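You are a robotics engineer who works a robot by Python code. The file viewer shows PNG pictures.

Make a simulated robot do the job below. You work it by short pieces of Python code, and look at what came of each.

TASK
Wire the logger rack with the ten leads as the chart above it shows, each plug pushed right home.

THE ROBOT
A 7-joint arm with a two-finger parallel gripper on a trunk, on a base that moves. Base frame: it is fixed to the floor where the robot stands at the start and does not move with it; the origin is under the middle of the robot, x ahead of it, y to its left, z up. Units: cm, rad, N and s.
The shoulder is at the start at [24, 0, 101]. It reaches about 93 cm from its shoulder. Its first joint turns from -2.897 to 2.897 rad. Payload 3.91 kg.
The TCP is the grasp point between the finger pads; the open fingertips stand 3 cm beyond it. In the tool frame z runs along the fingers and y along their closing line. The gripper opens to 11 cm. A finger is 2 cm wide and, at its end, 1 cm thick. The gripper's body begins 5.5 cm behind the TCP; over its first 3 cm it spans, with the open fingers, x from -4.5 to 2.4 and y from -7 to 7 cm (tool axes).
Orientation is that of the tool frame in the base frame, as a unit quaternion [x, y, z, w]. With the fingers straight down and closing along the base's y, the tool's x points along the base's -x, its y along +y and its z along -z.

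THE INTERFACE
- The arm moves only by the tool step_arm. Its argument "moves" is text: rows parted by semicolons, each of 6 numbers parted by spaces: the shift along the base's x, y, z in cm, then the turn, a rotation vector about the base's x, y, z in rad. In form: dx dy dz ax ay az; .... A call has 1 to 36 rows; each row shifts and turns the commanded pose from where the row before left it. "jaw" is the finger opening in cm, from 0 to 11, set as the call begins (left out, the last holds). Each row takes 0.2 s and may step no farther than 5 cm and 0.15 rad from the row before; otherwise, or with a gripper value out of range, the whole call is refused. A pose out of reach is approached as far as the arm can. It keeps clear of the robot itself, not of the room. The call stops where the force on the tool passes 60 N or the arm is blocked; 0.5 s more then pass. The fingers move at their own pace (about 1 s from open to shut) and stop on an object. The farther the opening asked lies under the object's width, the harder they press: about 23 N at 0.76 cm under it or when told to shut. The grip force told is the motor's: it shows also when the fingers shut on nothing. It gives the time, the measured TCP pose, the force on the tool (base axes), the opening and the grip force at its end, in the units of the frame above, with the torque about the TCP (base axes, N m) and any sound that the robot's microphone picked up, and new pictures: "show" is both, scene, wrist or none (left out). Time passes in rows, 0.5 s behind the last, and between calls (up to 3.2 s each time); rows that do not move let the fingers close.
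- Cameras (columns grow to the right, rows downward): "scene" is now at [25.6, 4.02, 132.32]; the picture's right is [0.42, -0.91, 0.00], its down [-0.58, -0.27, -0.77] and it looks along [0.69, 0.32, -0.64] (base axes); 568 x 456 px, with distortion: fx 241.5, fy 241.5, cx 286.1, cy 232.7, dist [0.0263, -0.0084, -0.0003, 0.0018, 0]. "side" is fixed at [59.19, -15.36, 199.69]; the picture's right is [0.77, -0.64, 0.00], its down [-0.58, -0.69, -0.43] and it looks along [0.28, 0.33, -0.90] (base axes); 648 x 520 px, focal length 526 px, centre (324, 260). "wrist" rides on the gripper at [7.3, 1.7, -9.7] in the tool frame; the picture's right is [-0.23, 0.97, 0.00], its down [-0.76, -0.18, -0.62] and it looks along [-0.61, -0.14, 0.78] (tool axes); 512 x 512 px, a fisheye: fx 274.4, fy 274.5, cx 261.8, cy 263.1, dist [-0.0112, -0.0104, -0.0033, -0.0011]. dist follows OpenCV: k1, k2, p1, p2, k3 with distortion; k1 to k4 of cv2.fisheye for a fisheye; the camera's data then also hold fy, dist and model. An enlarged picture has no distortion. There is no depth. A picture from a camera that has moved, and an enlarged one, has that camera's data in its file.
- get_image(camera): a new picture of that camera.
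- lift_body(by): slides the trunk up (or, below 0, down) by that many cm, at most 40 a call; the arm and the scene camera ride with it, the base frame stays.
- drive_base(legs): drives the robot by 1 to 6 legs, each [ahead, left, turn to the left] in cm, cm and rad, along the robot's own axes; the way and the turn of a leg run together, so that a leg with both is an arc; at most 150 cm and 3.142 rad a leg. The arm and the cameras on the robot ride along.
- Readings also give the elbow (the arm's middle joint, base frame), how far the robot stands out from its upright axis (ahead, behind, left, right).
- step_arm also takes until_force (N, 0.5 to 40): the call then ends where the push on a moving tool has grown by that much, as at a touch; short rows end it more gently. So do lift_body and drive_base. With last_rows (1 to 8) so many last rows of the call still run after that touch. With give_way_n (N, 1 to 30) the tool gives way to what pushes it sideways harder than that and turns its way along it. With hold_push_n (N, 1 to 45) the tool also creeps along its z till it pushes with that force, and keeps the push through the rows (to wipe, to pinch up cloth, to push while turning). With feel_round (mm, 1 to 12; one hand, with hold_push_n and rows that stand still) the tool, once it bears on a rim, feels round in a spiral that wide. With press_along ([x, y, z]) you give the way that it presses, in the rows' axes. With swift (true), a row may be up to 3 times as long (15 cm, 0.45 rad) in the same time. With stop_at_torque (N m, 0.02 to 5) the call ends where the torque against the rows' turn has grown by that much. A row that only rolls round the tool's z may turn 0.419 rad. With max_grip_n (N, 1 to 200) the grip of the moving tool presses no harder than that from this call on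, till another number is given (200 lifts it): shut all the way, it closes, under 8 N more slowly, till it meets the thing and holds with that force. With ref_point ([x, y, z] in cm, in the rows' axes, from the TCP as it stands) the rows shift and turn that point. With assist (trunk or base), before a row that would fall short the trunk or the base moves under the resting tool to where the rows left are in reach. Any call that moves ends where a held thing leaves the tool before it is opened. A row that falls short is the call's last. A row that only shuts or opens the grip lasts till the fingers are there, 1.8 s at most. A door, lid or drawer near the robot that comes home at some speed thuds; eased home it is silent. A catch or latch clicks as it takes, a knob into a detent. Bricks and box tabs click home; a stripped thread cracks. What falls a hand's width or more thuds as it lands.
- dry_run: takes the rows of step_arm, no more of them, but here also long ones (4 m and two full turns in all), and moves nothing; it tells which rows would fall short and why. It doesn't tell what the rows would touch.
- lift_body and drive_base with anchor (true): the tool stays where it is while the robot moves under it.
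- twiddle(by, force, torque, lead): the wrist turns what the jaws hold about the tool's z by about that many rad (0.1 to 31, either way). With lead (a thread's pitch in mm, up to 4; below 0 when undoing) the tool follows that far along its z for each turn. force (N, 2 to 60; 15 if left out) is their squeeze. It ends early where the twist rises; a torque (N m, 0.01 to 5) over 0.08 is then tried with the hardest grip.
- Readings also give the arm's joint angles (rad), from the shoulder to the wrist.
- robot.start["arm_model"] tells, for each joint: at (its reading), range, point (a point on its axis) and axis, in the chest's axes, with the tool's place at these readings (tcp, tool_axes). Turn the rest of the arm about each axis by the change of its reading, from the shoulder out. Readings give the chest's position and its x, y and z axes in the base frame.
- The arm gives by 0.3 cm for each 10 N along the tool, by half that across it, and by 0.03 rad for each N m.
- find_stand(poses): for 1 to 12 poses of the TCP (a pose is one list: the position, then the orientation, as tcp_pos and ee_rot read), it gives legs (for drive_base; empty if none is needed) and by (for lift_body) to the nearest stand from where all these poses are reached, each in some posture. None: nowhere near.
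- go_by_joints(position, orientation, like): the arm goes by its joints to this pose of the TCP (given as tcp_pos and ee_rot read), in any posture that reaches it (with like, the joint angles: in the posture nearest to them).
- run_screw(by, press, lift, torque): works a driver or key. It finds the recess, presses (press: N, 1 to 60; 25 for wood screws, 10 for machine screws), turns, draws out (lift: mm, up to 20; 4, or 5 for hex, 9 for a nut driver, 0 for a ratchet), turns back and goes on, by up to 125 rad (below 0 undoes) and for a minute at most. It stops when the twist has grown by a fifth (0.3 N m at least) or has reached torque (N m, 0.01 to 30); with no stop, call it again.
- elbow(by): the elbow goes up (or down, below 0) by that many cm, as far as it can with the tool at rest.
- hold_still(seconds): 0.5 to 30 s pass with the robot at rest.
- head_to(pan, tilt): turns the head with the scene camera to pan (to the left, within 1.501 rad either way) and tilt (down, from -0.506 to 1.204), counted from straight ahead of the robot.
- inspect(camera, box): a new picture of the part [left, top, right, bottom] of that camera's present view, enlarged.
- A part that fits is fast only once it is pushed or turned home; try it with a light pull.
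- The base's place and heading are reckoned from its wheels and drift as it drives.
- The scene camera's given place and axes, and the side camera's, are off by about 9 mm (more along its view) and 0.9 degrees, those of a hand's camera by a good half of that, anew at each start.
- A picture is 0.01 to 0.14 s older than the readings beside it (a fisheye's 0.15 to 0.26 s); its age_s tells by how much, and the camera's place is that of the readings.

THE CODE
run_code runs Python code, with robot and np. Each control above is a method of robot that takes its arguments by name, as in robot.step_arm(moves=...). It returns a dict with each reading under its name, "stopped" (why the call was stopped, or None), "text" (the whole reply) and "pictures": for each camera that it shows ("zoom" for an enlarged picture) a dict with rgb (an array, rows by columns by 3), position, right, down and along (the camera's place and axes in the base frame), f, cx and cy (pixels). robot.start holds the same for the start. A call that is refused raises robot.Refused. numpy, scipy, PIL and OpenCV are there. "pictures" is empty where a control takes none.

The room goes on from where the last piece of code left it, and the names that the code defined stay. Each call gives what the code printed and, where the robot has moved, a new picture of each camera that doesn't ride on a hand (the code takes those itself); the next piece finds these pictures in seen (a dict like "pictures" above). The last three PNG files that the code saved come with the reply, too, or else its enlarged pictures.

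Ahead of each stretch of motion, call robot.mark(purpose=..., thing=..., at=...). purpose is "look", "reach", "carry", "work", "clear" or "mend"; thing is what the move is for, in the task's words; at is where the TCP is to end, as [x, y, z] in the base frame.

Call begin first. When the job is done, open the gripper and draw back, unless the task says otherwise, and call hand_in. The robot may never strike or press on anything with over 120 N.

Request:
begin()

```text
The code runs in /workdir/runs/start0.
t: 0.0
tcp_pos: [47.65, -6.58, 116.08]
ee_rot: [0.0, 1.0, 0.0, 0.0]
contact_force: [-1.1, 0.4, 0.2]
moment: [0.01, 0.0, -0.03]
width: 10.97
grasp_force: 0.0
joint angles: [-0.967, 2.007, 0.679, 2.058, 0.681, 2.011, 1.628]
elbow: [43.6, 24.58, 118.85]
trunk travel left (down, up): [-52.5, 15.7]
robot x, y, heading: [-0.29, -0.18, 0.002]
stands out: [52.6, 34.0, 34.0, 34.0]
chest position: [13.94, -0.02, 100.98]
chest axes: [[1.0, 0.0, 0.0], [0.0, 1.0, 0.0], [0.0, 0.0, 1.0]]
head pan, tilt: [0.438, 0.696]
at 0 s; pictures: scene, side
```

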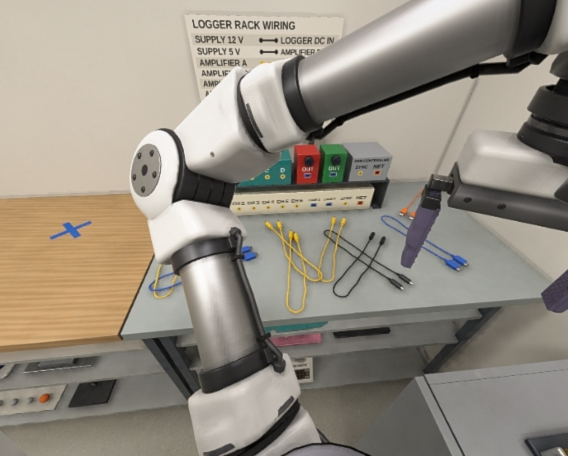

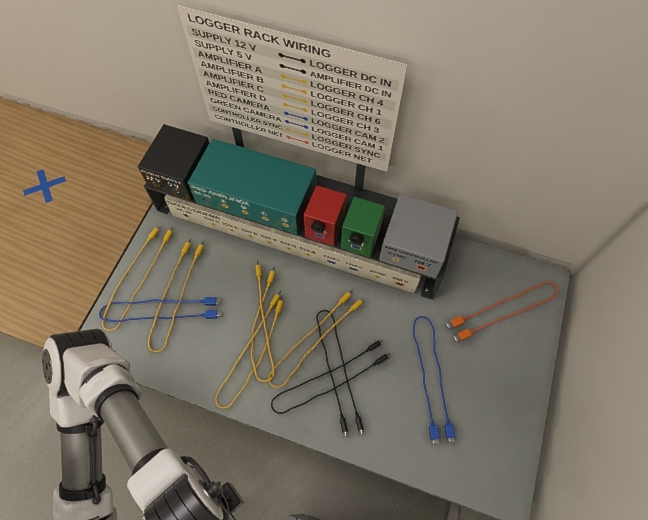

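```python
print(robot.start.keys())
for k,v in robot.start.items():
    if k not in('pictures','text'): print(k,v)
for c,p in robot.start['pictures'].items():
    print(c,{k:v for k,v in p.items() if k!='rgb'})
from PIL import Image
def save(p,name):
    Image.fromarray(p['rgb'].astype(np.uint8)).save(name)
r=robot.inspect(camera='side',box=[170,0,420,180]); print(r['text']); save(r['pictures']['zoom'],'a.png')
r=robot.inspect(camera='side',box=[130,120,310,260]); save(r['pictures']['zoom'],'b.png')
r=robot.inspect(camera='side',box=[290,170,470,310]); save(r['pictures']['zoom'],'c.png')
print({k:v for k,v in r['pictures']['zoom'].items() if k!='rgb'}, r['pictures']['zoom']['rgb'].shape)
```

```text
dict_keys(['stopped', 'text', 't', 'tcp_pos', 'ee_rot', 'contact_force', 'moment', 'width', 'grasp_force', 'joint angles', 'elbow', 'trunk travel left (down, up)', 'robot x, y, heading', 'stands out', 'chest position', 'chest axes', 'head pan, tilt', 'pictures', 'arm_model'])
stopped None
t 0.0
tcp_pos [47.65, -6.58, 116.08]
ee_rot [0.0, 1.0, 0.0, 0.0]
contact_force [-1.1, 0.4, 0.2]
moment [0.01, 0.0, -0.03]
width 10.97
grasp_force 0.0
joint angles [-0.967, 2.007, 0.679, 2.058, 0.681, 2.011, 1.628]
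elbow [43.6, 24.58, 118.85]
trunk travel left (down, up) [-52.5, 15.7]
robot x, y, heading [-0.29, -0.18, 0.002]
stands out [52.6, 34.0, 34.0, 34.0]
chest position [13.94, -0.02, 100.98]
chest axes [[1.0, 0.0, 0.0], [0.0, 1.0, 0.0], [0.0, 0.0, 1.0]]
head pan, tilt [0.438, 0.696]
arm_model {'at': [-0.96761, 2.00695, 0.67963, 2.05809, 0.68085, 2.00992, 1.62822], 'range': [[-2.86234, 2.86234], [-1.15192, 2.16421], [-2.56563, 2.56563], [0.03491, 2.56563], [-2.86234, 2.86234], [-2.00713, 2.00713], [-3.00197, 3.00197]], 'point': [[10.0, 0.0, 10.0], [10.0, 0.0, 0.0], [15.55, 8.06, 4.56], [29.68, 24.66, 17.69], [32.43, 15.54, 25.07], [33.7, -6.58, 35.48], [33.7, -6.58, 28.48]], 'axis': [[0.0, 0.0, -1.0], [0.8235, -0.5673, 0.0], [0.5142, 0.7464, 0.4224], [0.7911, -0.2226, -0.5697], [0.052, -0.9036, 0.4252], [0.9984, 0.0574, 0.0], [0.0, 0.0, -1.0]], 'slides': [False, False, False, False, False, False, False], 'tcp': [33.7, -6.58, 14.98], 'tool_axes': [[-1.0, 0.0, 0.0], [0.0, 1.0, 0.0], [0.0, 0.0, -1.0]]}
scene {'position': array([ 25.6 ,   4.02, 132.32]), 'right': array([ 0.4236, -0.9058,  0.    ]), 'down': array([-0.5814, -0.2719, -0.7668]), 'along': array([ 0.6946,  0.3248, -0.6418]), 'f': 241.5, 'cx': 286.1, 'cy': 232.7, 'fy': 241.5, 'dist': array([ 0.0263, -0.0084, -0.0003,  0.0018,  0.    ]), 'model': 'radial', 'age_s': 0.121}
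wrist {'position': array([ 40.44,  -4.78, 125.68]), 'right': array([ 2.257e-01,  9.741e-01, -3.000e-04]), 'down': array([ 0.7614, -0.1763,  0.6238]), 'along': array([ 0.6077, -0.1411, -0.7815]), 'f': 274.4, 'cx': 261.8, 'cy': 263.1, 'fy': 274.5, 'dist': array([-0.0112, -0.0104, -0.0033, -0.0011]), 'model': 'fisheye', 'age_s': 0.178}
side {'position': array([ 59.19, -15.36, 199.69]), 'right': array([ 0.7682, -0.6402,  0.    ]), 'down': array([-0.5772, -0.6926, -0.4326]), 'along': array([ 0.277 ,  0.3323, -0.9016]), 'f': 525.8, 'cx': 324.0, 'cy': 260.0, 'age_s': 0.094}
2.59 times; it has an f, cx and cy of its own
{'position': array([ 59.19, -15.36, 199.69]), 'right': array([ 0.7682, -0.6402,  0.    ]), 'down': array([-0.5772, -0.6926, -0.4326]), 'along': array([ 0.277 ,  0.3323, -0.9016]), 'f': 1892.8, 'cx': 122.4, 'cy': 332.0, 'age_s': 0.094} (520, 648, 3)
at 0 s; pictures: a.png, b.png, c.png
```

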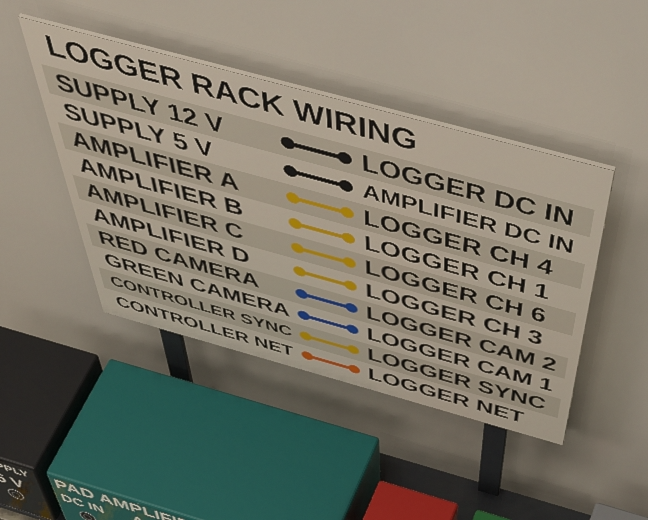

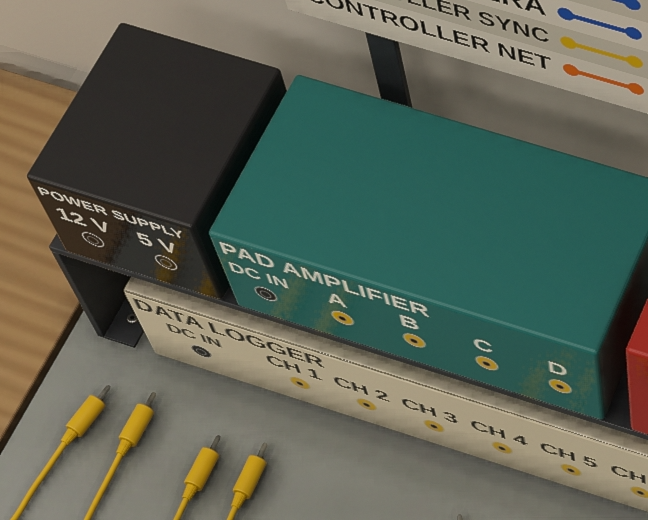

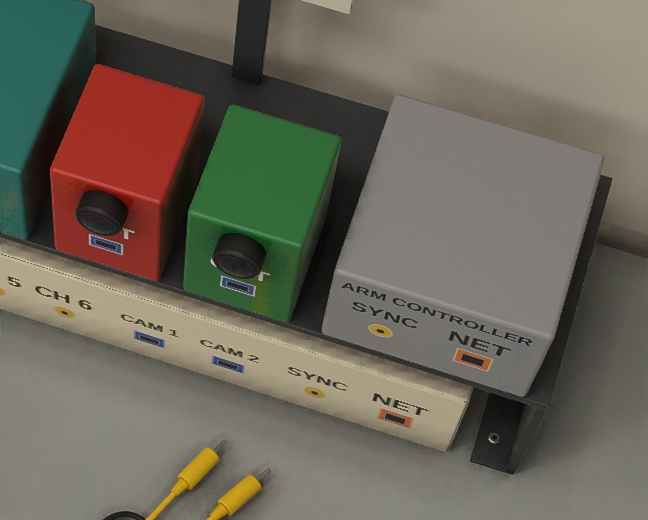

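```python
r=robot.inspect(camera='side',box=[80,205,280,365]); save(r['pictures']['zoom'],'a.png')
r=robot.inspect(camera='side',box=[200,250,440,445]); save(r['pictures']['zoom'],'b.png')
r=robot.inspect(camera='side',box=[370,265,590,455]); save(r['pictures']['zoom'],'c.png')
```

```text
at 0 s; pictures: a.png, b.png, c.png
```

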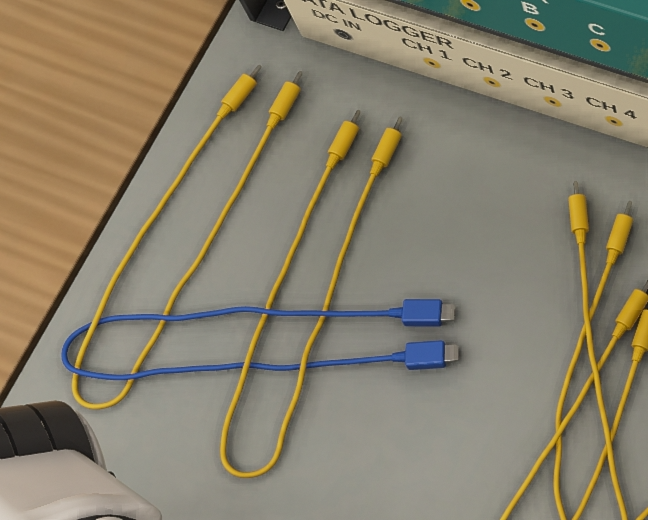

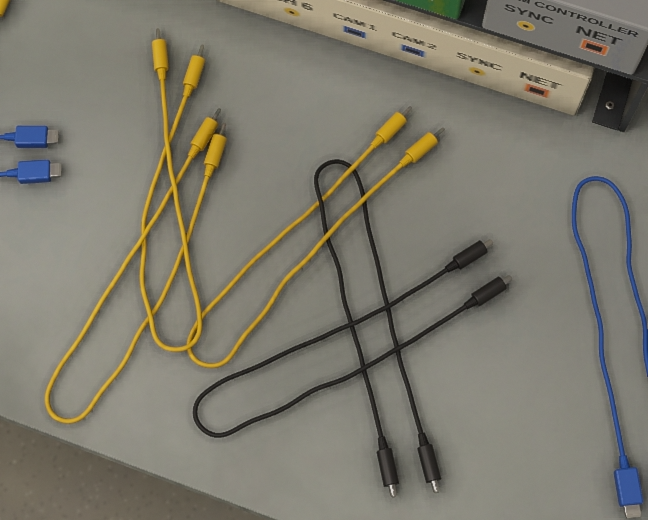

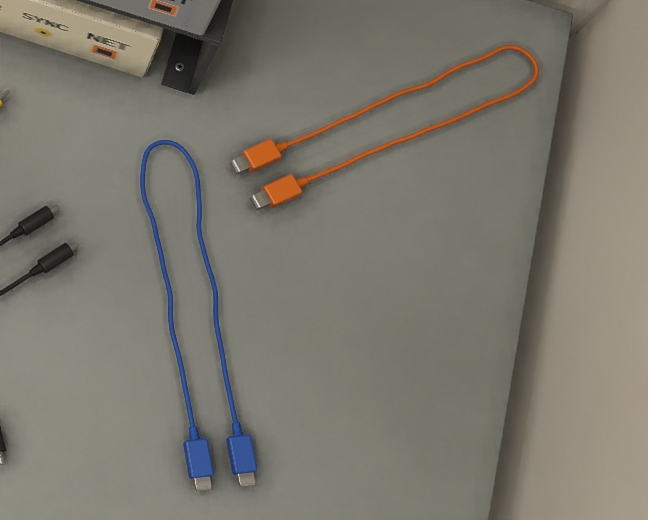

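```python
r=robot.get_image(camera='wrist'); save(r['pictures']['wrist'],'a.png')
r=robot.inspect(camera='scene',box=[220,130,420,290]); save(r['pictures']['zoom'],'b.png')
r=robot.inspect(camera='scene',box=[300,170,500,330]); save(r['pictures']['zoom'],'c.png')
```

```text
at 0 s; pictures: a.png, b.png, c.png
```

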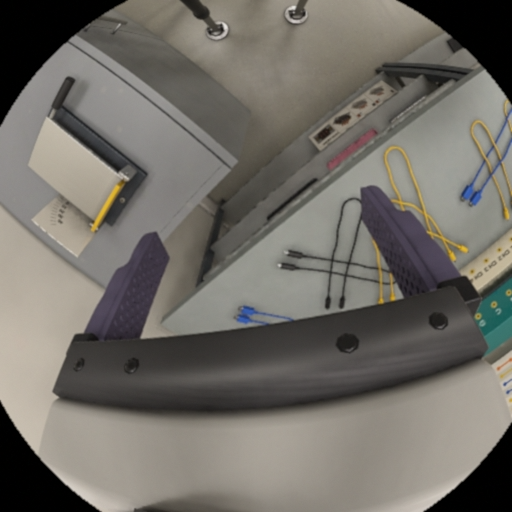

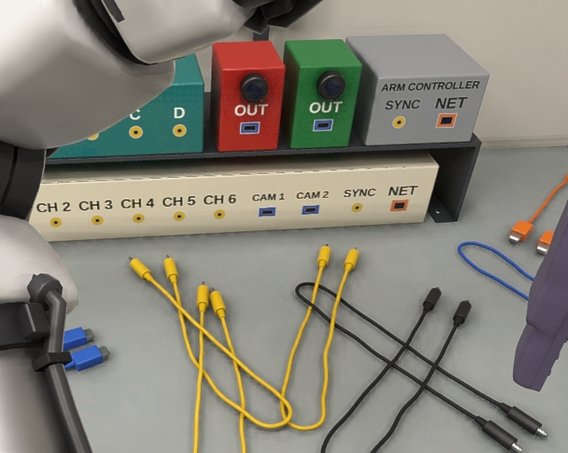

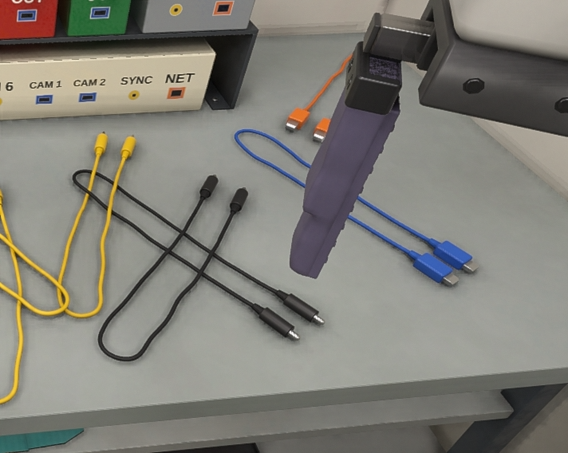

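```python
import cv2, pickle
from scipy.spatial.transform import Rotation as Rot
from scipy.optimize import least_squares
np.set_printoptions(precision=3,suppress=True,linewidth=150)
def Rcam(p): return np.stack([p['right'],p['down'],p['along']],1).astype(float)
def Kmat(p): return np.array([[p['f'],0,p['cx']],[0,p.get('fy',p['f']),p['cy']],[0,0,1.]])
def rayc(p,uv):
    uv=np.array(uv,float).reshape(-1,1,2)
    m=p.get('model')
    if m=='fisheye':
        x=(uv[:,0,0]-p['cx'])/p['f']; y=(uv[:,0,1]-p['cy'])/p['fy']; td=np.hypot(x,y); th=td.copy(); k=p['dist']
        for _ in range(20):
            th=td/(1+k[0]*th**2+k[1]*th**4+k[2]*th**6+k[3]*th**8)
        s=np.sin(th)/np.maximum(td,1e-9)
        return np.stack([x*s,y*s,np.cos(th)],1)
    elif m=='radial': n=cv2.undistortPoints(uv,Kmat(p),np.array(p['dist'],float))[:,0]
    else: n=np.stack([(uv[:,0,0]-p['cx'])/p['f'],(uv[:,0,1]-p['cy'])/p.get('fy',p['f'])],1)
    d=np.c_[n,np.ones(len(n))]; return d/np.linalg.norm(d,axis=1)[:,None]
def ray(p,uv):
    d=rayc(p,uv)@Rcam(p).T; d/=np.linalg.norm(d,axis=1)[:,None]
    return d[0] if np.ndim(uv)==1 else d
def projc(p,X):
    m=p.get('model')
    if m=='fisheye':
        r=np.hypot(X[:,0],X[:,1]); th=np.arctan2(r,X[:,2]); k=p['dist']
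        td=th*(1+k[0]*th**2+k[1]*th**4+k[2]*th**6+k[3]*th**8); s=td/np.maximum(r,1e-9)
        return np.stack([p['cx']+p['f']*X[:,0]*s,p['cy']+p['fy']*X[:,1]*s],1)
    if m=='radial': return cv2.projectPoints(X.reshape(-1,1,3),np.zeros(3),np.zeros(3),Kmat(p),np.array(p['dist'],float))[0][:,0]
    return np.stack([p['cx']+p['f']*X[:,0]/X[:,2],p['cy']+p.get('fy',p['f'])*X[:,1]/X[:,2]],1)
def proj(p,P):
    P=np.array(P,float); X=(P.reshape(-1,3)-p['position'])@Rcam(p); o=projc(p,X)
    return o[0] if P.ndim==1 else o
def tri(obs):
    A=np.zeros((3,3));b=np.zeros(3)
    for p,uv in obs:
        d=ray(p,uv);M=np.eye(3)-np.outer(d,d);A+=M;b+=M@p['position']
    P=np.linalg.solve(A,b)
    return P,[round(float(np.linalg.norm(np.cross(P-p['position'],ray(p,uv)))),2) for p,uv in obs]
def onz(p,uv,z):
    d=ray(p,uv); return p['position']+d*((z-p['position'][2])/d[...,2])[...,None]
def zoom(cam,box):
    return robot.inspect(camera=cam,box=[int(round(x)) for x in box])['pictures']['zoom']
sB=zoom('side',[130,120,310,260]); sC=zoom('side',[290,170,470,310]); cB=zoom('scene',[220,130,420,290])
for n,a,b in [('NETlog',(395,418),(399,205)),('SYNClog',(314,392),(357,208)),('CAM2',(228,364),(310,210)),('CAM1',(149,339),(267,212)),('CH6',(64,312),(219,214)),('NETc',(472,359),(446,120)),('SYNCc',(380,330),(399,122)),('G',(237,286),(323,125)),('R',(106,244),(250,128)),('ytip',(224,442),(327,245))]:
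    print(n,*tri([(sC,a),(cB,b)]))
for n,a,b in [('D',(560,386),(179,130)),('C',(486,363),(136,132)),('CH2',(366,404),(55,222)),('CH3',(433,426),(97,220)),('CH4',(502,448),(138,218))]:
    print(n,*tri([(sB,a),(cB,b)]))
S=robot.start['pictures']['side']; C=robot.start['pictures']['scene']; W=robot.start['pictures']['wrist']
print(tri([(S,(434,434)),(C,(452,266))]))
print(tri([(S,(219,407)),(C,(295,312))]))
```

```text
NETlog [104.573  11.044  84.092] [0.22, 0.22]
SYNClog [101.723  15.828  84.033] [0.16, 0.16]
CAM2 [98.644 21.073 84.085] [0.19, 0.19]
CAM1 [95.713 25.826 84.218] [0.17, 0.17]
CH6 [92.533 31.04  84.359] [0.18, 0.18]
NETc [106.242   8.199  95.745] [0.18, 0.18]
SYNCc [103.261  13.128  95.809] [0.14, 0.14]
G [98.496 20.912 95.938] [0.13, 0.13]
R [94.151 28.291 95.977] [0.11, 0.11]
ytip [95.423 17.61  81.795] [0.18, 0.18]
D [89.926 35.249 96.15 ] [0.15, 0.15]
C [87.351 39.456 96.207] [0.1, 0.1]
CH2 [82.117 48.448 84.555] [0.21, 0.21]
CH3 [84.678 44.041 84.554] [0.18, 0.18]
CH4 [87.328 39.711 84.452] [0.21, 0.21]
(array([ 87.298, -18.577,  81.173]), [0.3, 0.3])
(array([54.846, 15.366, 82.045]), [0.06, 0.06])
at 0 s; pictures: 011_zoom.png, 012_zoom.png, 013_zoom.png
```

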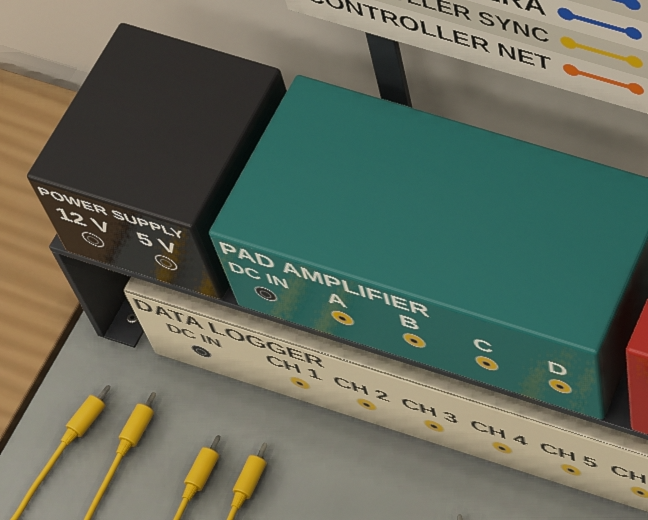

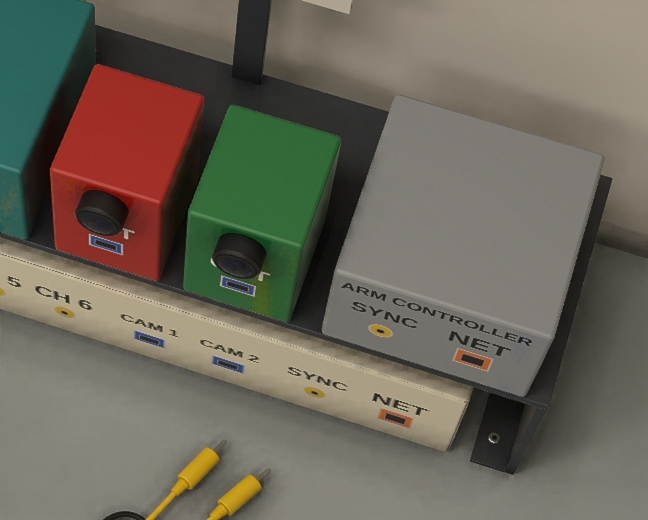

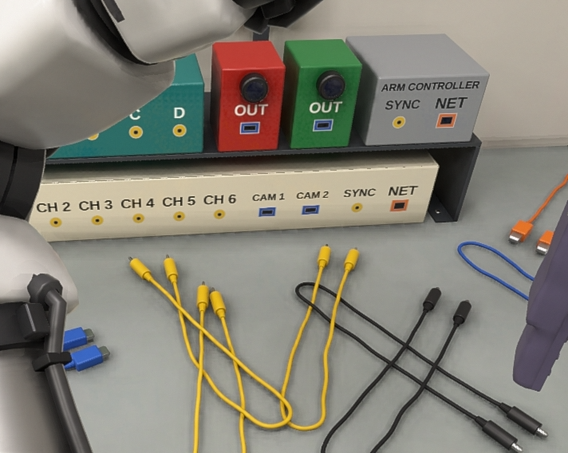

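```python
TH=np.radians(31.0)
def frame(th): return np.array([np.cos(th),np.sin(th),0]),np.array([-np.sin(th),np.cos(th),0])
N,L=frame(TH); Z=np.array([0,0,1.])
def rk(P): P=np.array(P); return np.stack([P@N,P@L,P@Z],-1)
def bs(q): q=np.array(q,float); return q[...,0:1]*N+q[...,1:2]*L+q[...,2:3]*Z
def side_mosaic(cam='side',box=(70,110,600,520),k=4):
    ps=[]; w,h=648/k,520/k
    for y in np.arange(box[1],box[3],h-10):
        for x in np.arange(box[0],box[2],w-10):
            x0=min(x,648-w);y0=min(y,520-h)
            ps.append(zoom(cam,[x0,y0,x0+w,y0+h]))
    return ps
def ortho(ps,z,nr=(40,115),lr=(-80,45),res=0.1,grid=10):
    ns=np.arange(nr[1],nr[0],-res); ls=np.arange(lr[1],lr[0],-res)
    ll,nn=np.meshgrid(ls,ns); P=bs(np.stack([nn,ll,np.full_like(nn,z)],-1)).reshape(-1,3)
    out=np.zeros(nn.shape+(3,),np.uint8)
    for p in ps:
        uv=proj(p,P).reshape(nn.shape+(2,)).astype(np.float32); h,w=p['rgb'].shape[:2]
        m=(uv[...,0]>1)&(uv[...,0]<w-2)&(uv[...,1]>1)&(uv[...,1]<h-2)
        im=cv2.remap(p['rgb'].astype(np.uint8),uv[...,0],uv[...,1],cv2.INTER_CUBIC); out[m]=im[m]
    if grid:
        for n in np.arange(np.ceil(nr[0]/grid)*grid,nr[1],grid):
            y=int(round((nr[1]-n)/res)); cv2.line(out,(0,y),(12,y),(255,0,0),1); cv2.putText(out,'%g'%n,(14,y+4),0,0.4,(255,0,0))
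            for l in np.arange(np.ceil(lr[0]/grid)*grid,lr[1],grid):
                x=int(round((lr[1]-l)/res)); cv2.drawMarker(out,(x,y),(255,0,0),0,5)
        for l in np.arange(np.ceil(lr[0]/grid)*grid,lr[1],grid):
            x=int(round((lr[1]-l)/res)); cv2.putText(out,'%g'%l,(x-8,12),0,0.4,(255,0,0))
    return out
ps0=side_mosaic()
Image.fromarray(ortho(ps0,81.5)).save('a.png')
for P in [[104.573,11.044,84.092],[82.117,48.448,84.555],[106.242,8.199,95.745],[87.351,39.456,96.207],[0,0,0]]: print(rk(P))
# cabinet corners
print('cab',rk(tri([(C,(414,379)),(W,(238,162))])[0]),tri([(C,(414,379)),(W,(238,162))]))
print('bench corner',rk(onz(W,(161,322),81)), rk(onz(C,(123,335),81)))
```

```text
[ 95.325 -44.393  84.092]
[95.341 -0.765 84.555]
[ 95.29  -47.691  95.745]
[ 95.196 -11.169  96.207]
[0. 0. 0.]
cab [ 40.818 -39.09   74.825] (array([ 55.12 , -12.484,  74.825]), [0.38, 0.38])
bench corner [ 53.495 -83.738  81.   ] [54.068 22.987 81.   ]
at 0 s; pictures: a.png
```

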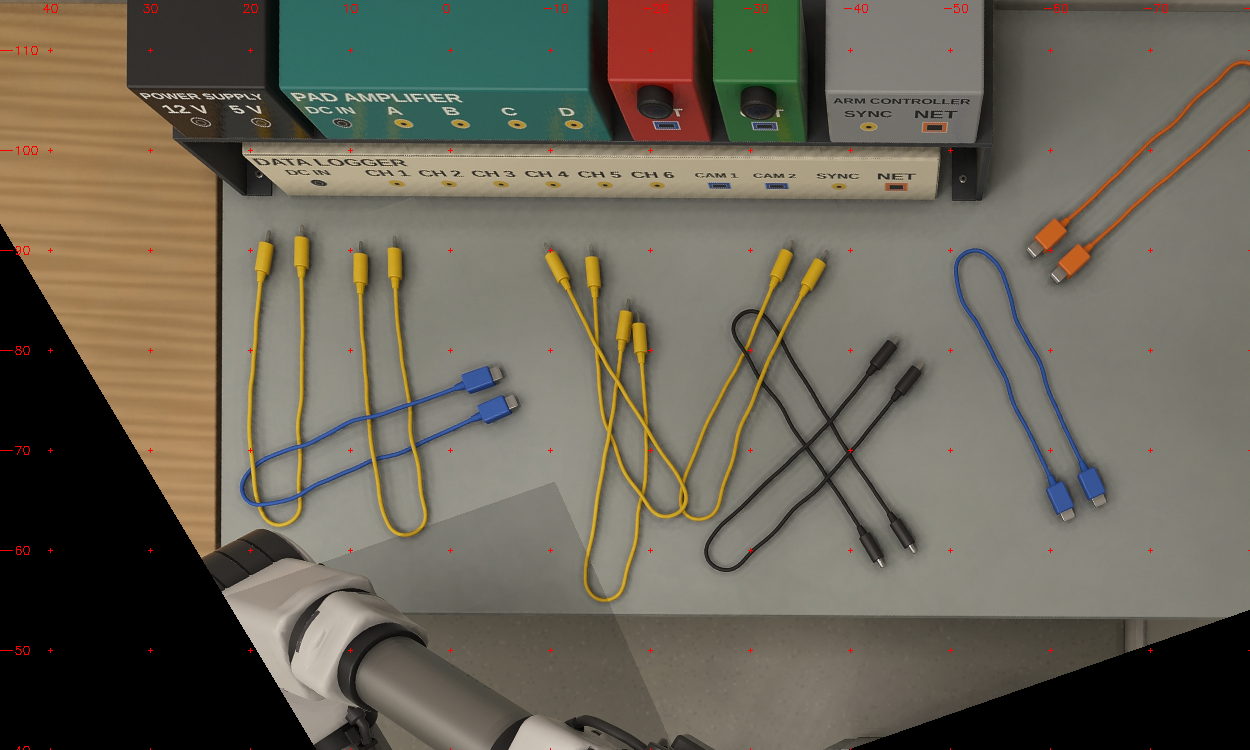

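```python
for uv in [(238,162),(76,36),(105,285),(225,175),(20,205)]:
    P=onz(W,uv,74.8); print(uv,P,rk(P))
for uv in [(414,379),(567,362),(440,455)]:
    P=onz(C,uv,74.8); print(uv,P,rk(P))
def zat(cam,P,k=6):
    p=robot.get_image(camera=cam)['pictures'][cam]; h,w=p['rgb'].shape[:2]; u,v=proj(p,P)
    x0=np.clip(u-w/k/2,0,w-w/k); y0=np.clip(v-h/k/2,0,h-h/k)
    return zoom(cam,[x0,y0,x0+w/k,y0+h/k])
def tile(ims,name,cols=2):
    ims=[i['rgb'] if isinstance(i,dict) else i for i in ims]
    h=max(i.shape[0] for i in ims); w=max(i.shape[1] for i in ims); rows=(len(ims)+cols-1)//cols
    o=np.zeros((rows*h,cols*w,3),np.uint8)
    for k,i in enumerate(ims): o[k//cols*h:k//cols*h+i.shape[0],k%cols*w:k%cols*w+i.shape[1]]=i
    Image.fromarray(o).save(name)
tile([zat('side',bs([90,-61,81.5]),10),zat('side',bs([65,-62,81.5]),10),zat('side',bs([61,-44,81.5]),10),zat('side',bs([85,-15,81.5]),8)],'a.png')
tile([zat('scene',bs([95,-44,90]),8),zat('scene',bs([95,-28,90]),8),zat('scene',bs([62,-44,81.5]),8),zat('scene',bs([65,-62,81.5]),8)],'b.png')
tile([zoom('side',[140,400,300,520]),zoom('scene',[390,60,568,320])],'c.png')
```

```text
(238, 162) [ 54.952 -12.819  74.8  ] [ 40.5  -39.29  74.8 ]
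(76, 36) [ 15.137 -37.01   74.8  ] [ -6.087 -39.52   74.8  ]
(105, 285) [ 77.662 -60.168  74.8  ] [ 35.58  -91.573  74.8  ]
(225, 175) [ 56.927 -16.     74.8  ] [ 40.555 -43.034  74.8  ]
(20, 205) [ 44.668 -74.879  74.8  ] [ -0.277 -87.19   74.8  ]
(414, 379) [ 55.309 -12.159  74.8  ] [ 41.147 -38.908  74.8  ]
(567, 362) [ 73.598 -42.5    74.8  ] [ 41.197 -74.336  74.8  ]
(440, 455) [ 44.313 -16.85   74.8  ] [ 29.306 -37.266  74.8  ]
at 0 s; pictures: a.png, b.png, c.png
```

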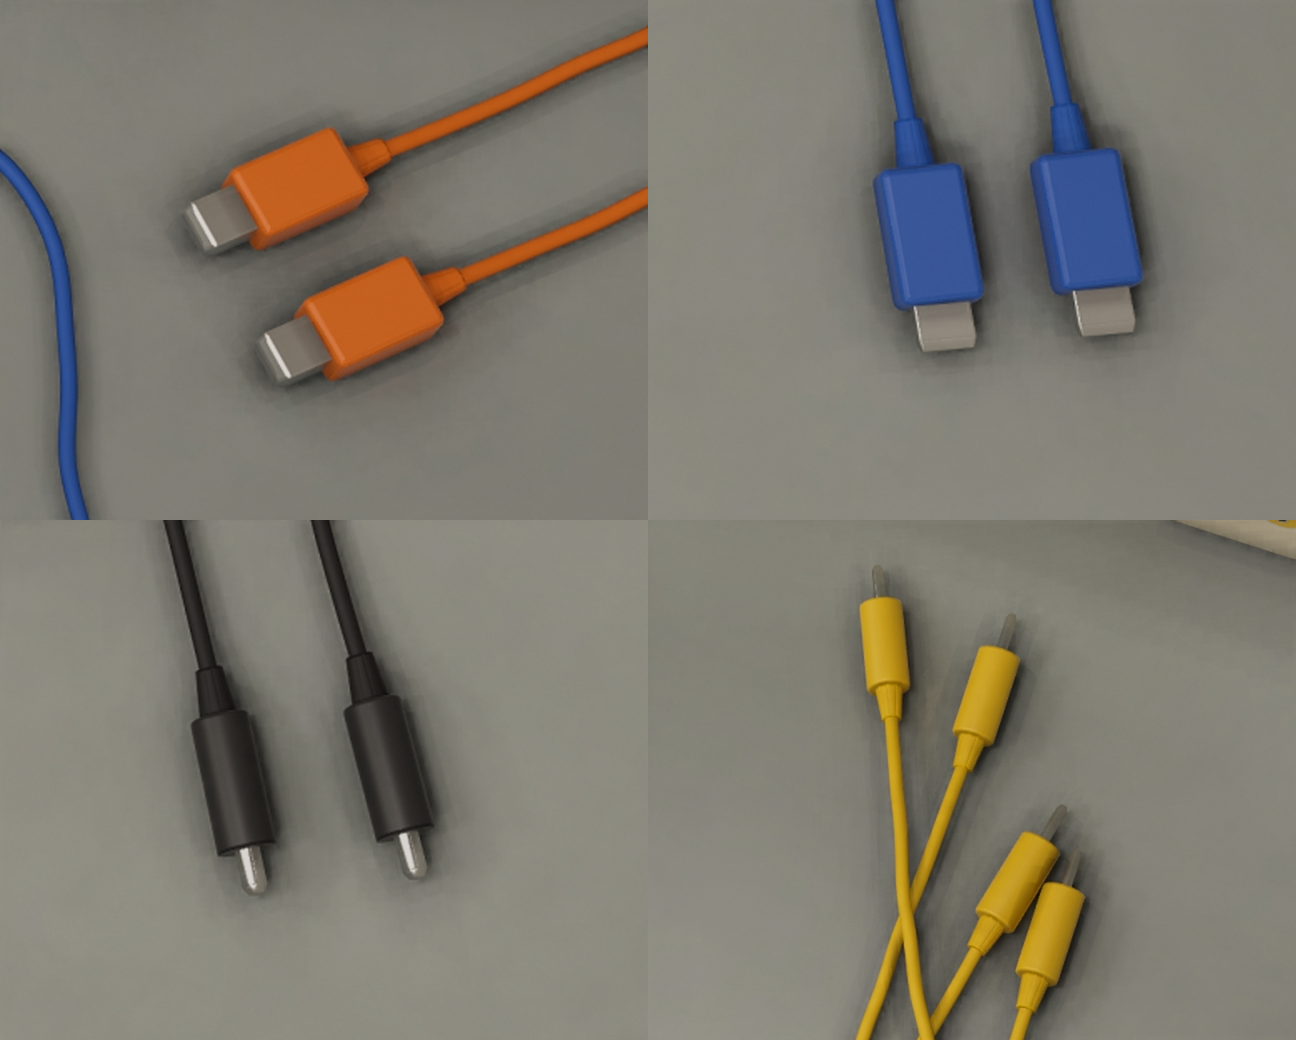

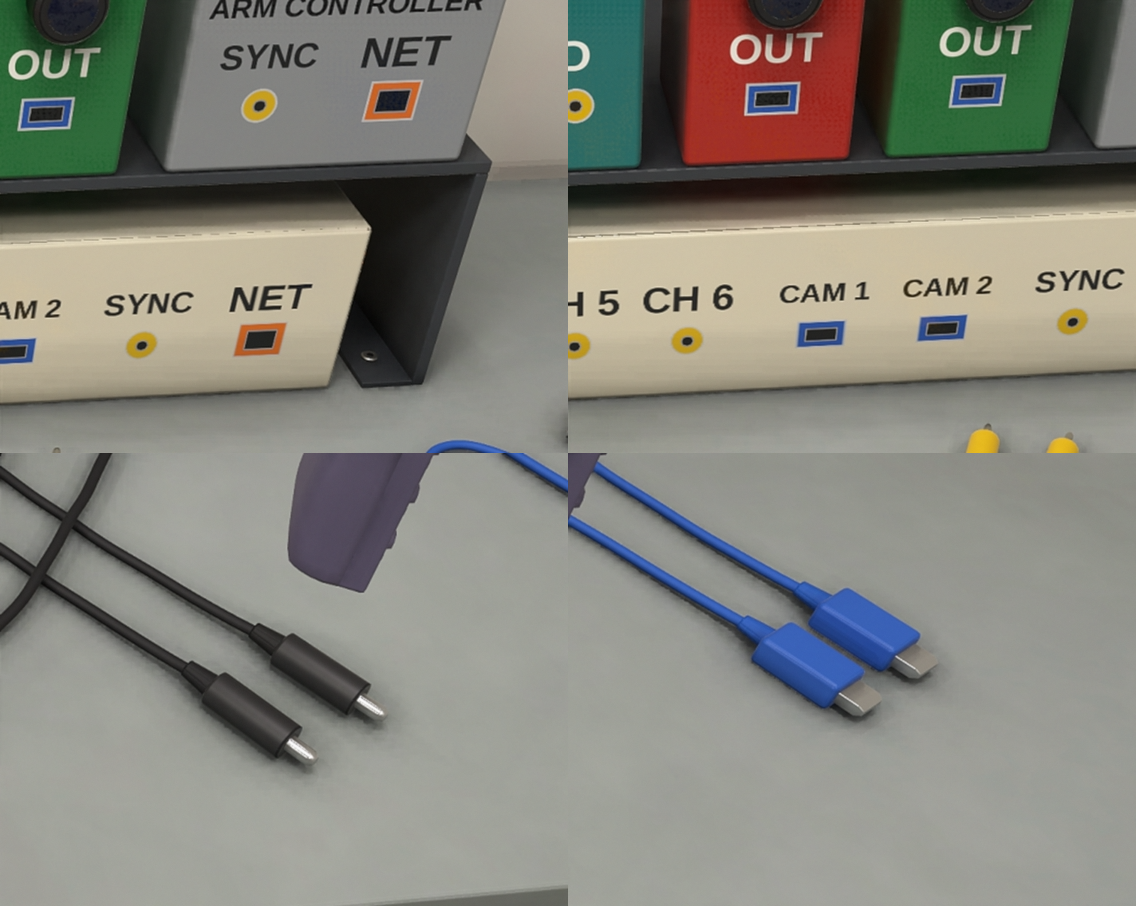

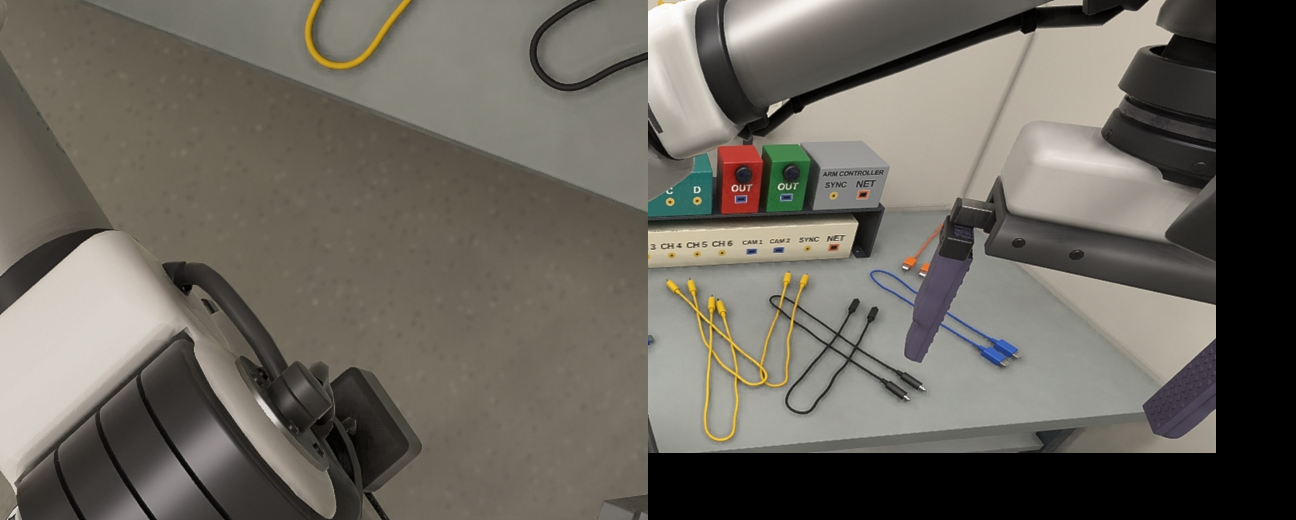

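```python
AM=robot.start['arm_model']; Q0=np.array(AM['at']); RNG=np.array(AM['range']); AP=np.array(AM['point']); AX=np.array(AM['axis'],float); AX/=np.linalg.norm(AX,axis=1)[:,None]
def fk(q,chest,cR=np.eye(3)):
    R=np.eye(3);t=np.zeros(3);pts=[];axs=[]
    for i in range(7):
        pts.append(R@AP[i]+t); axs.append(R@AX[i])
        Ri=Rot.from_rotvec(AX[i]*(q[i]-Q0[i])).as_matrix(); t=t+R@(AP[i]-Ri@AP[i]); R=R@Ri
    P=R@np.array(AM['tcp'])+t; Rt=R@np.array(AM['tool_axes']).T
    return cR@P+chest,cR@Rt,np.array(pts)@cR.T+chest,np.array(axs)@cR.T
def ik(P,R,chest,q0,cR=np.eye(3),w=0.02):
    def f(q):
        p,r,_,_=fk(q,chest,cR); return np.r_[p-P,30*Rot.from_matrix(r@R.T).as_rotvec(),w*(q-q0)]
    s=least_squares(f,np.clip(q0,RNG[:,0]+.02,RNG[:,1]-.02),bounds=(RNG[:,0]+.01,RNG[:,1]-.01)); return s.x,np.linalg.norm(s.fun[:6])
def Rtool(head_deg,lean_deg):
    h=TH+np.radians(head_deg);a=np.radians(lean_deg);f=np.array([np.cos(h),np.sin(h),0])
    z=np.sin(a)*f-np.cos(a)*Z;x=np.cos(a)*f+np.sin(a)*Z
    return np.stack([x,np.cross(z,x),z],1)
chest=np.array([13.94,0,101])+bs([16,-2,0])
G=np.array([-0.58,0,2.58])
tests={'Y1':([89,18.5,81.7],-8,45),'Y3':([88,-10.6,81.7],28,45),'Y4':([81,-19,81.7],3,45),'B1':([77,-3,81.7],-72,45),'K2':([79.5,-43.5,81.7],-40,45),'K1':([60,-42,81.7],-150,45),'B2':([65,-61,81.7],-155,45),'B2b':([66.5,-64,81.7],-155,45),'O':([91,-60,81.7],133,-10),'Or':([91,-60,81.7],-47,10),'12V':([93.2,16.6,96],0,45),'NETU':([93.2,-47.7,96],0,45),'CH4':([93.2,-11,84.2],0,45)}
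for k,(g,h,a) in tests.items():
    R=Rtool(h,a);P=bs(g)-R@G
    q,e=ik(P,R,chest,np.array([-0.8,1.6,0.7,1.6,0,1,0.]))
    print(k,q.round(2),round(e,2),'elbow',rk(fk(q,chest)[2][3]).round(0))
def onn(p,uv,n):
    d=ray(p,uv); return p['position']+d*((n-p['position']@N)/(d@N))[...,None]
print('ctrl top',rk(onn(sC,(337,268),95.3)),'red top',rk(onn(sC,(52,168),95.3)),'amp top',rk(onn(sB,(211,233),95.3)),'psu',rk(onn(sB,(28,177),95.3)))
print('lens',rk(tri([(sC,(100,215)),(cB,(254,88))])[0]), 'logger bottom',rk(onn(sC,(447,449),95.3)))
tile([zoom('wrist',[170,0,340,120]),zoom('wrist',[90,200,220,330]),zoom('wrist',[340,170,470,300]),zoom('scene',[380,160,480,290])],'a.png')
```

```text
Y1 [-2.05  2.04  2.08  1.78  0.81  0.26  0.4 ] 0.0 elbow [ 42.  18. 116.]
Y3 [-1.56  1.59  1.66  2.24  2.38  1.61 -1.73] 0.0 elbow [ 58.  14. 101.]
Y4 [-1.61  1.41  1.61  2.51  2.48  1.58 -1.43] 0.0 elbow [57. 15. 95.]
B1 [-2.19  1.47  1.57  2.02  1.02  1.14  1.03] 0.0 elbow [37. 22. 97.]
K2 [-1.14  1.31  1.53  2.29  2.39  1.32 -0.99] 0.0 elbow [67.  2. 92.]
K1 [-1.1   1.42  1.55  2.09  0.99  1.31  1.16] 0.0 elbow [69.  2. 96.]
B2 [-0.51  1.45  1.5   1.45  0.95  1.38  1.29] 0.0 elbow [ 72. -19.  97.]
B2b [-0.41  1.46  1.49  1.29  0.94  1.41  1.34] 0.0 elbow [ 72. -22.  97.]
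O [-0.34  1.75  1.79  1.    1.36  1.32  2.78] 0.0 elbow [ 71. -25. 107.]
Or [-0.27  1.8   1.93  0.91  1.22  1.27 -0.3 ] 0.0 elbow [ 70. -27. 108.]
12V [-2.05  2.15  1.79  1.71  1.09  0.53 -0.12] 0.0 elbow [ 42.  16. 120.]
NETU [-0.7   2.03  1.7   1.65  1.91  1.36 -1.58] 0.0 elbow [ 69. -13. 117.]
CH4 [-1.68  1.4   1.48  2.14  2.32  1.29 -1.02] 0.0 elbow [55. 17. 95.]
ctrl top [ 95.3   -38.663 101.629] red top [ 95.3   -20.995 103.238] amp top [ 95.3     6.443 101.866] psu [ 95.3    19.048 101.927]
lens [ 94.375 -24.225 101.173] logger bottom [ 95.3   -48.501  81.544]
at 0 s; pictures: a.png
```

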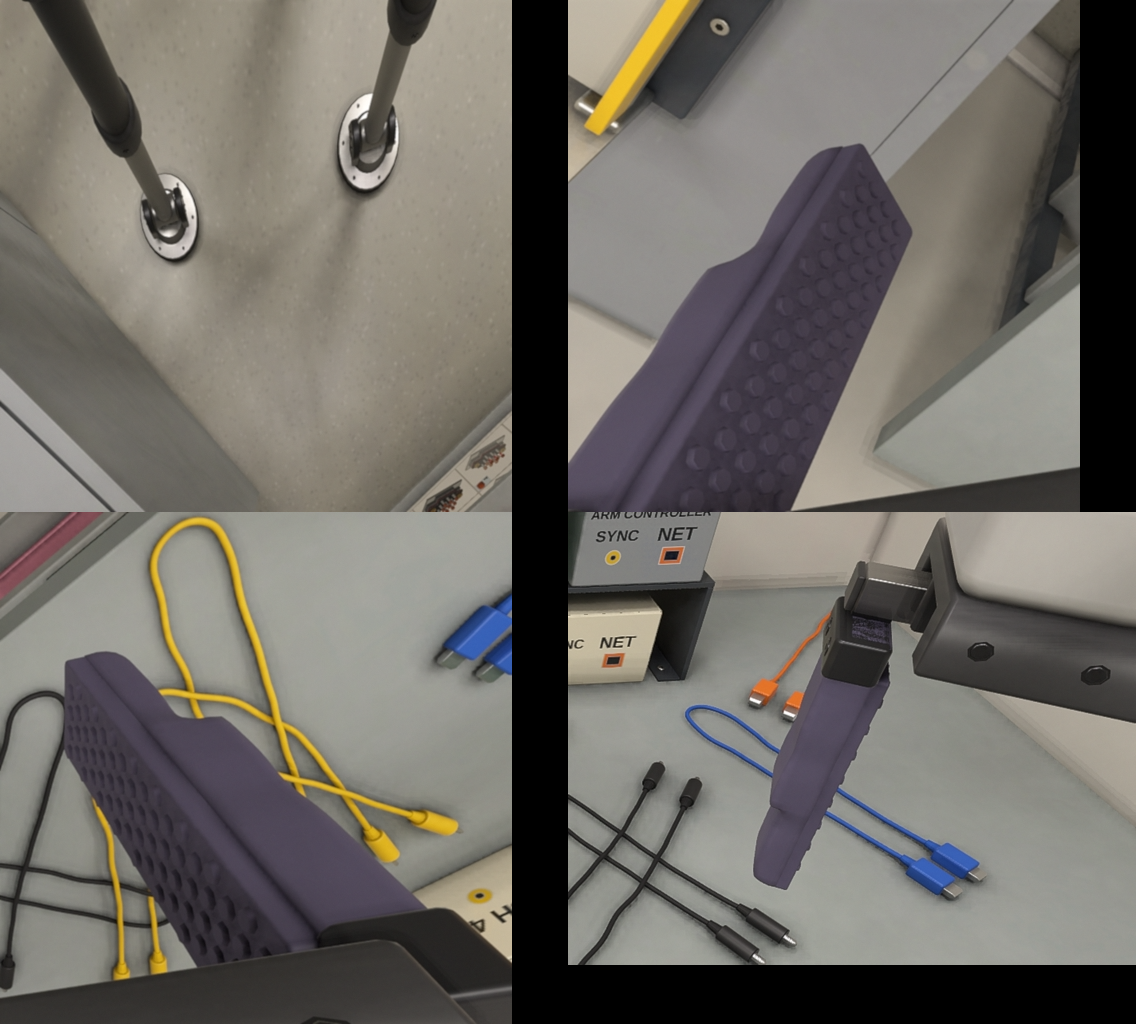

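```python
for uv in [(217,31),(296,15)]:
    P=onz(W,uv,0); print(P,rk(P))
tile([zoom('wrist',[100,0,400,200]),zoom('scene',[100,300,568,456]),zoom('side',[0,300,330,520]),zoom('wrist',[180,20,500,300])],'a.png')
```

```text
[ 12.25 -17.63   0.  ] [  1.42  -21.421   0.   ]
[11.993 16.47   0.   ] [18.763  7.941  0.   ]
at 0 s; pictures: a.png
```

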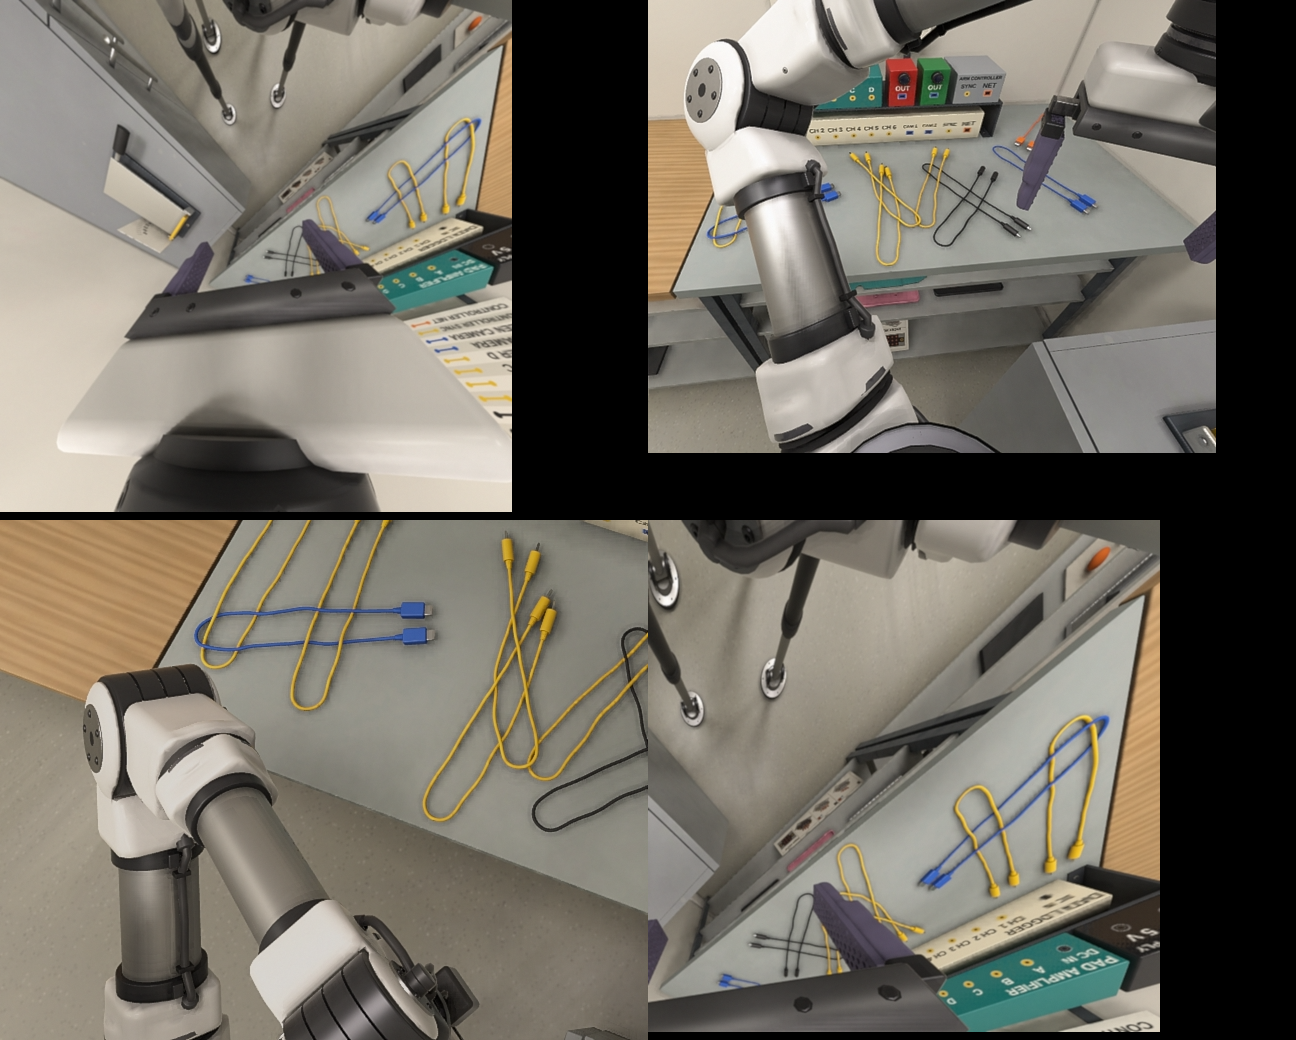

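```python
SOCK={'12V':(16.6,96,'k'),'5V':(11.3,96,'k'),'ADC':(4.1,96,'k'),'A':(-1.3,96,'y'),'B':(-6.3,96,'y'),'C':(-11.2,96,'y'),'D':(-16.2,96,'y'),'RED':(-24.3,96,'b'),'GREEN':(-32.9,96,'b'),'SYNCU':(-42,95.9,'y'),'NETU':(-47.7,95.8,'o'),
'DC':(11.8,84.5,'k'),'CH1':(4.2,84.5,'y'),'CH2':(-0.8,84.5,'y'),'CH3':(-5.9,84.5,'y'),'CH4':(-11,84.4,'y'),'CH5':(-16,84.4,'y'),'CH6':(-21,84.3,'y'),'CAM1':(-27.2,84.2,'b'),'CAM2':(-32.8,84.1,'b'),'SYNCL':(-38.8,84.1,'y'),'NETL':(-44.4,84.1,'o')}
SP={k:bs([95.3,v[0],v[1]]) for k,v in SOCK.items()}
CORR={c:np.zeros(6) for c in ('wrist','side','scene')}
def cor(p,cam,c=None):
    c=CORR[cam] if c is None else c
    R=Rcam(p); U,_,Vt=np.linalg.svd(R); R=U@Vt; q=dict(p); q['position']=p['position']+R@c[:3]; R2=R@Rot.from_rotvec(c[3:]).as_matrix()
    q['right'],q['down'],q['along']=R2.T; return q
def warp(p,P0,ex,ey,half,res,hy=None):
    hy=hy or half
    a=np.arange(-half,half+res/2,res); b=np.arange(-hy,hy+res/2,res); xx,yy=np.meshgrid(a,b)
    P=P0+xx[...,None]*ex+yy[...,None]*ey
    uv=proj(p,P.reshape(-1,3)).reshape(xx.shape+(2,)).astype(np.float32)
    return cv2.remap(p['rgb'].astype(np.uint8),uv[...,0]-.5*PIXOFF,uv[...,1]-.5*PIXOFF,cv2.INTER_LINEAR),xx,yy
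PIXOFF=1
def zpt(cam,P,k=6,full=None):
    p=full or robot.get_image(camera=cam)['pictures'][cam]; h,w=p['rgb'].shape[:2]; pc=cor(p,cam)
    if (P-pc['position'])@pc['along']<=0: return None
    u,v=proj(pc,P)
    if not(3<u<w-3 and 3<v<h-3): return None
    x0=np.clip(u-w/k/2,0,w-w/k); y0=np.clip(v-h/k/2,0,h-h/k)
    return zoom(cam,[x0,y0,x0+w/k,y0+h/k])
def sockdet(pc,name,half=2.0,res=0.025):
    im,xx,yy=warp(pc,SP[name],-L,-Z,half,res); t=SOCK[name][2]
    hsv=cv2.cvtColor(im,cv2.COLOR_RGB2HSV).astype(float); H,Sa,V=hsv[...,0],hsv[...,1],hsv[...,2]
    if t=='y': m=(H>15)&(H<33)&(Sa>135)&(V>70)
    elif t=='b': m=(H>102)&(H<122)&(Sa>110)&(V>55)
    elif t=='o': m=(H>5)&(H<17)&(Sa>140)&(V>70)
    elif name=='DC': m=(V<80)&(V>3)
    elif name=='ADC': m=(Sa<70)&(V>90)
    else: m=(V>95)&(Sa<90)
    cs,_=cv2.findContours(cv2.morphologyEx(m.astype(np.uint8),cv2.MORPH_CLOSE,np.ones((3,3))),cv2.RETR_EXTERNAL,cv2.CHAIN_APPROX_NONE)
    best=None
    for c in cs:
        hull=cv2.convexHull(c); A=cv2.contourArea(hull)*res**2
        if A<0.8: continue
        M=cv2.moments(hull); cx,cy=M['m10']/M['m00'],M['m01']/M['m00']; x,y,w,h=cv2.boundingRect(hull)
        d=np.hypot(cx*res-half,cy*res-half)
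        if best is None or d<best[0]: best=(d,cx,cy,A,w*res,h*res,hull)
    if best is None: return None,im
    d,cx,cy,A,w,h,hull=best; im=im.copy(); cv2.polylines(im,[hull],True,(255,0,255),1); cv2.drawMarker(im,(int(round(cx)),int(round(cy))),(0,255,0),0,9)
    return dict(P=SP[name]-L*(cx*res-half)-Z*(cy*res-half),A=A,w=w,h=h),im
OBS=[]; VIEWS=[]
def survey(cam,names=None,fn='a.png',k=6,maxd=200):
    full=robot.get_image(camera=cam)['pictures'][cam]; ims=[]; out={}
    for nme in names or SOCK:
        if np.linalg.norm(SP[nme]-full['position'])>maxd: continue
        dist=np.linalg.norm(SP[nme]-full['position']); kk=k if cam!='wrist' else min(k,max(2,dist/4.5))
        p=zpt(cam,SP[nme],kk,full)
        if p is None: continue
        pc=cor(p,cam); d,im=sockdet(pc,nme); im=im.copy()
        cv2.putText(im,nme,(2,12),0,0.45,(255,255,0),1)
        if d:
            out[nme]=dict(ray=rayc(pc,proj(pc,d['P']))[0],**d); cv2.putText(im,'%.2f %.2fx%.2f'%(d['A'],d['w'],d['h']),(2,155),0,0.45,(255,255,0),1)
        ims.append(im)
    if ims and fn: tile(ims,fn,8)
    return dict(cam=cam,pose={k:full[k] for k in('position','right','down','along')},det=out,full=full)
v_side=survey('side',fn='a.png'); v_sc=survey('scene',fn='b.png'); v_w0=survey('wrist',fn='c.png')
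```

```text
at 0 s; pictures: a.png, b.png, c.png
```

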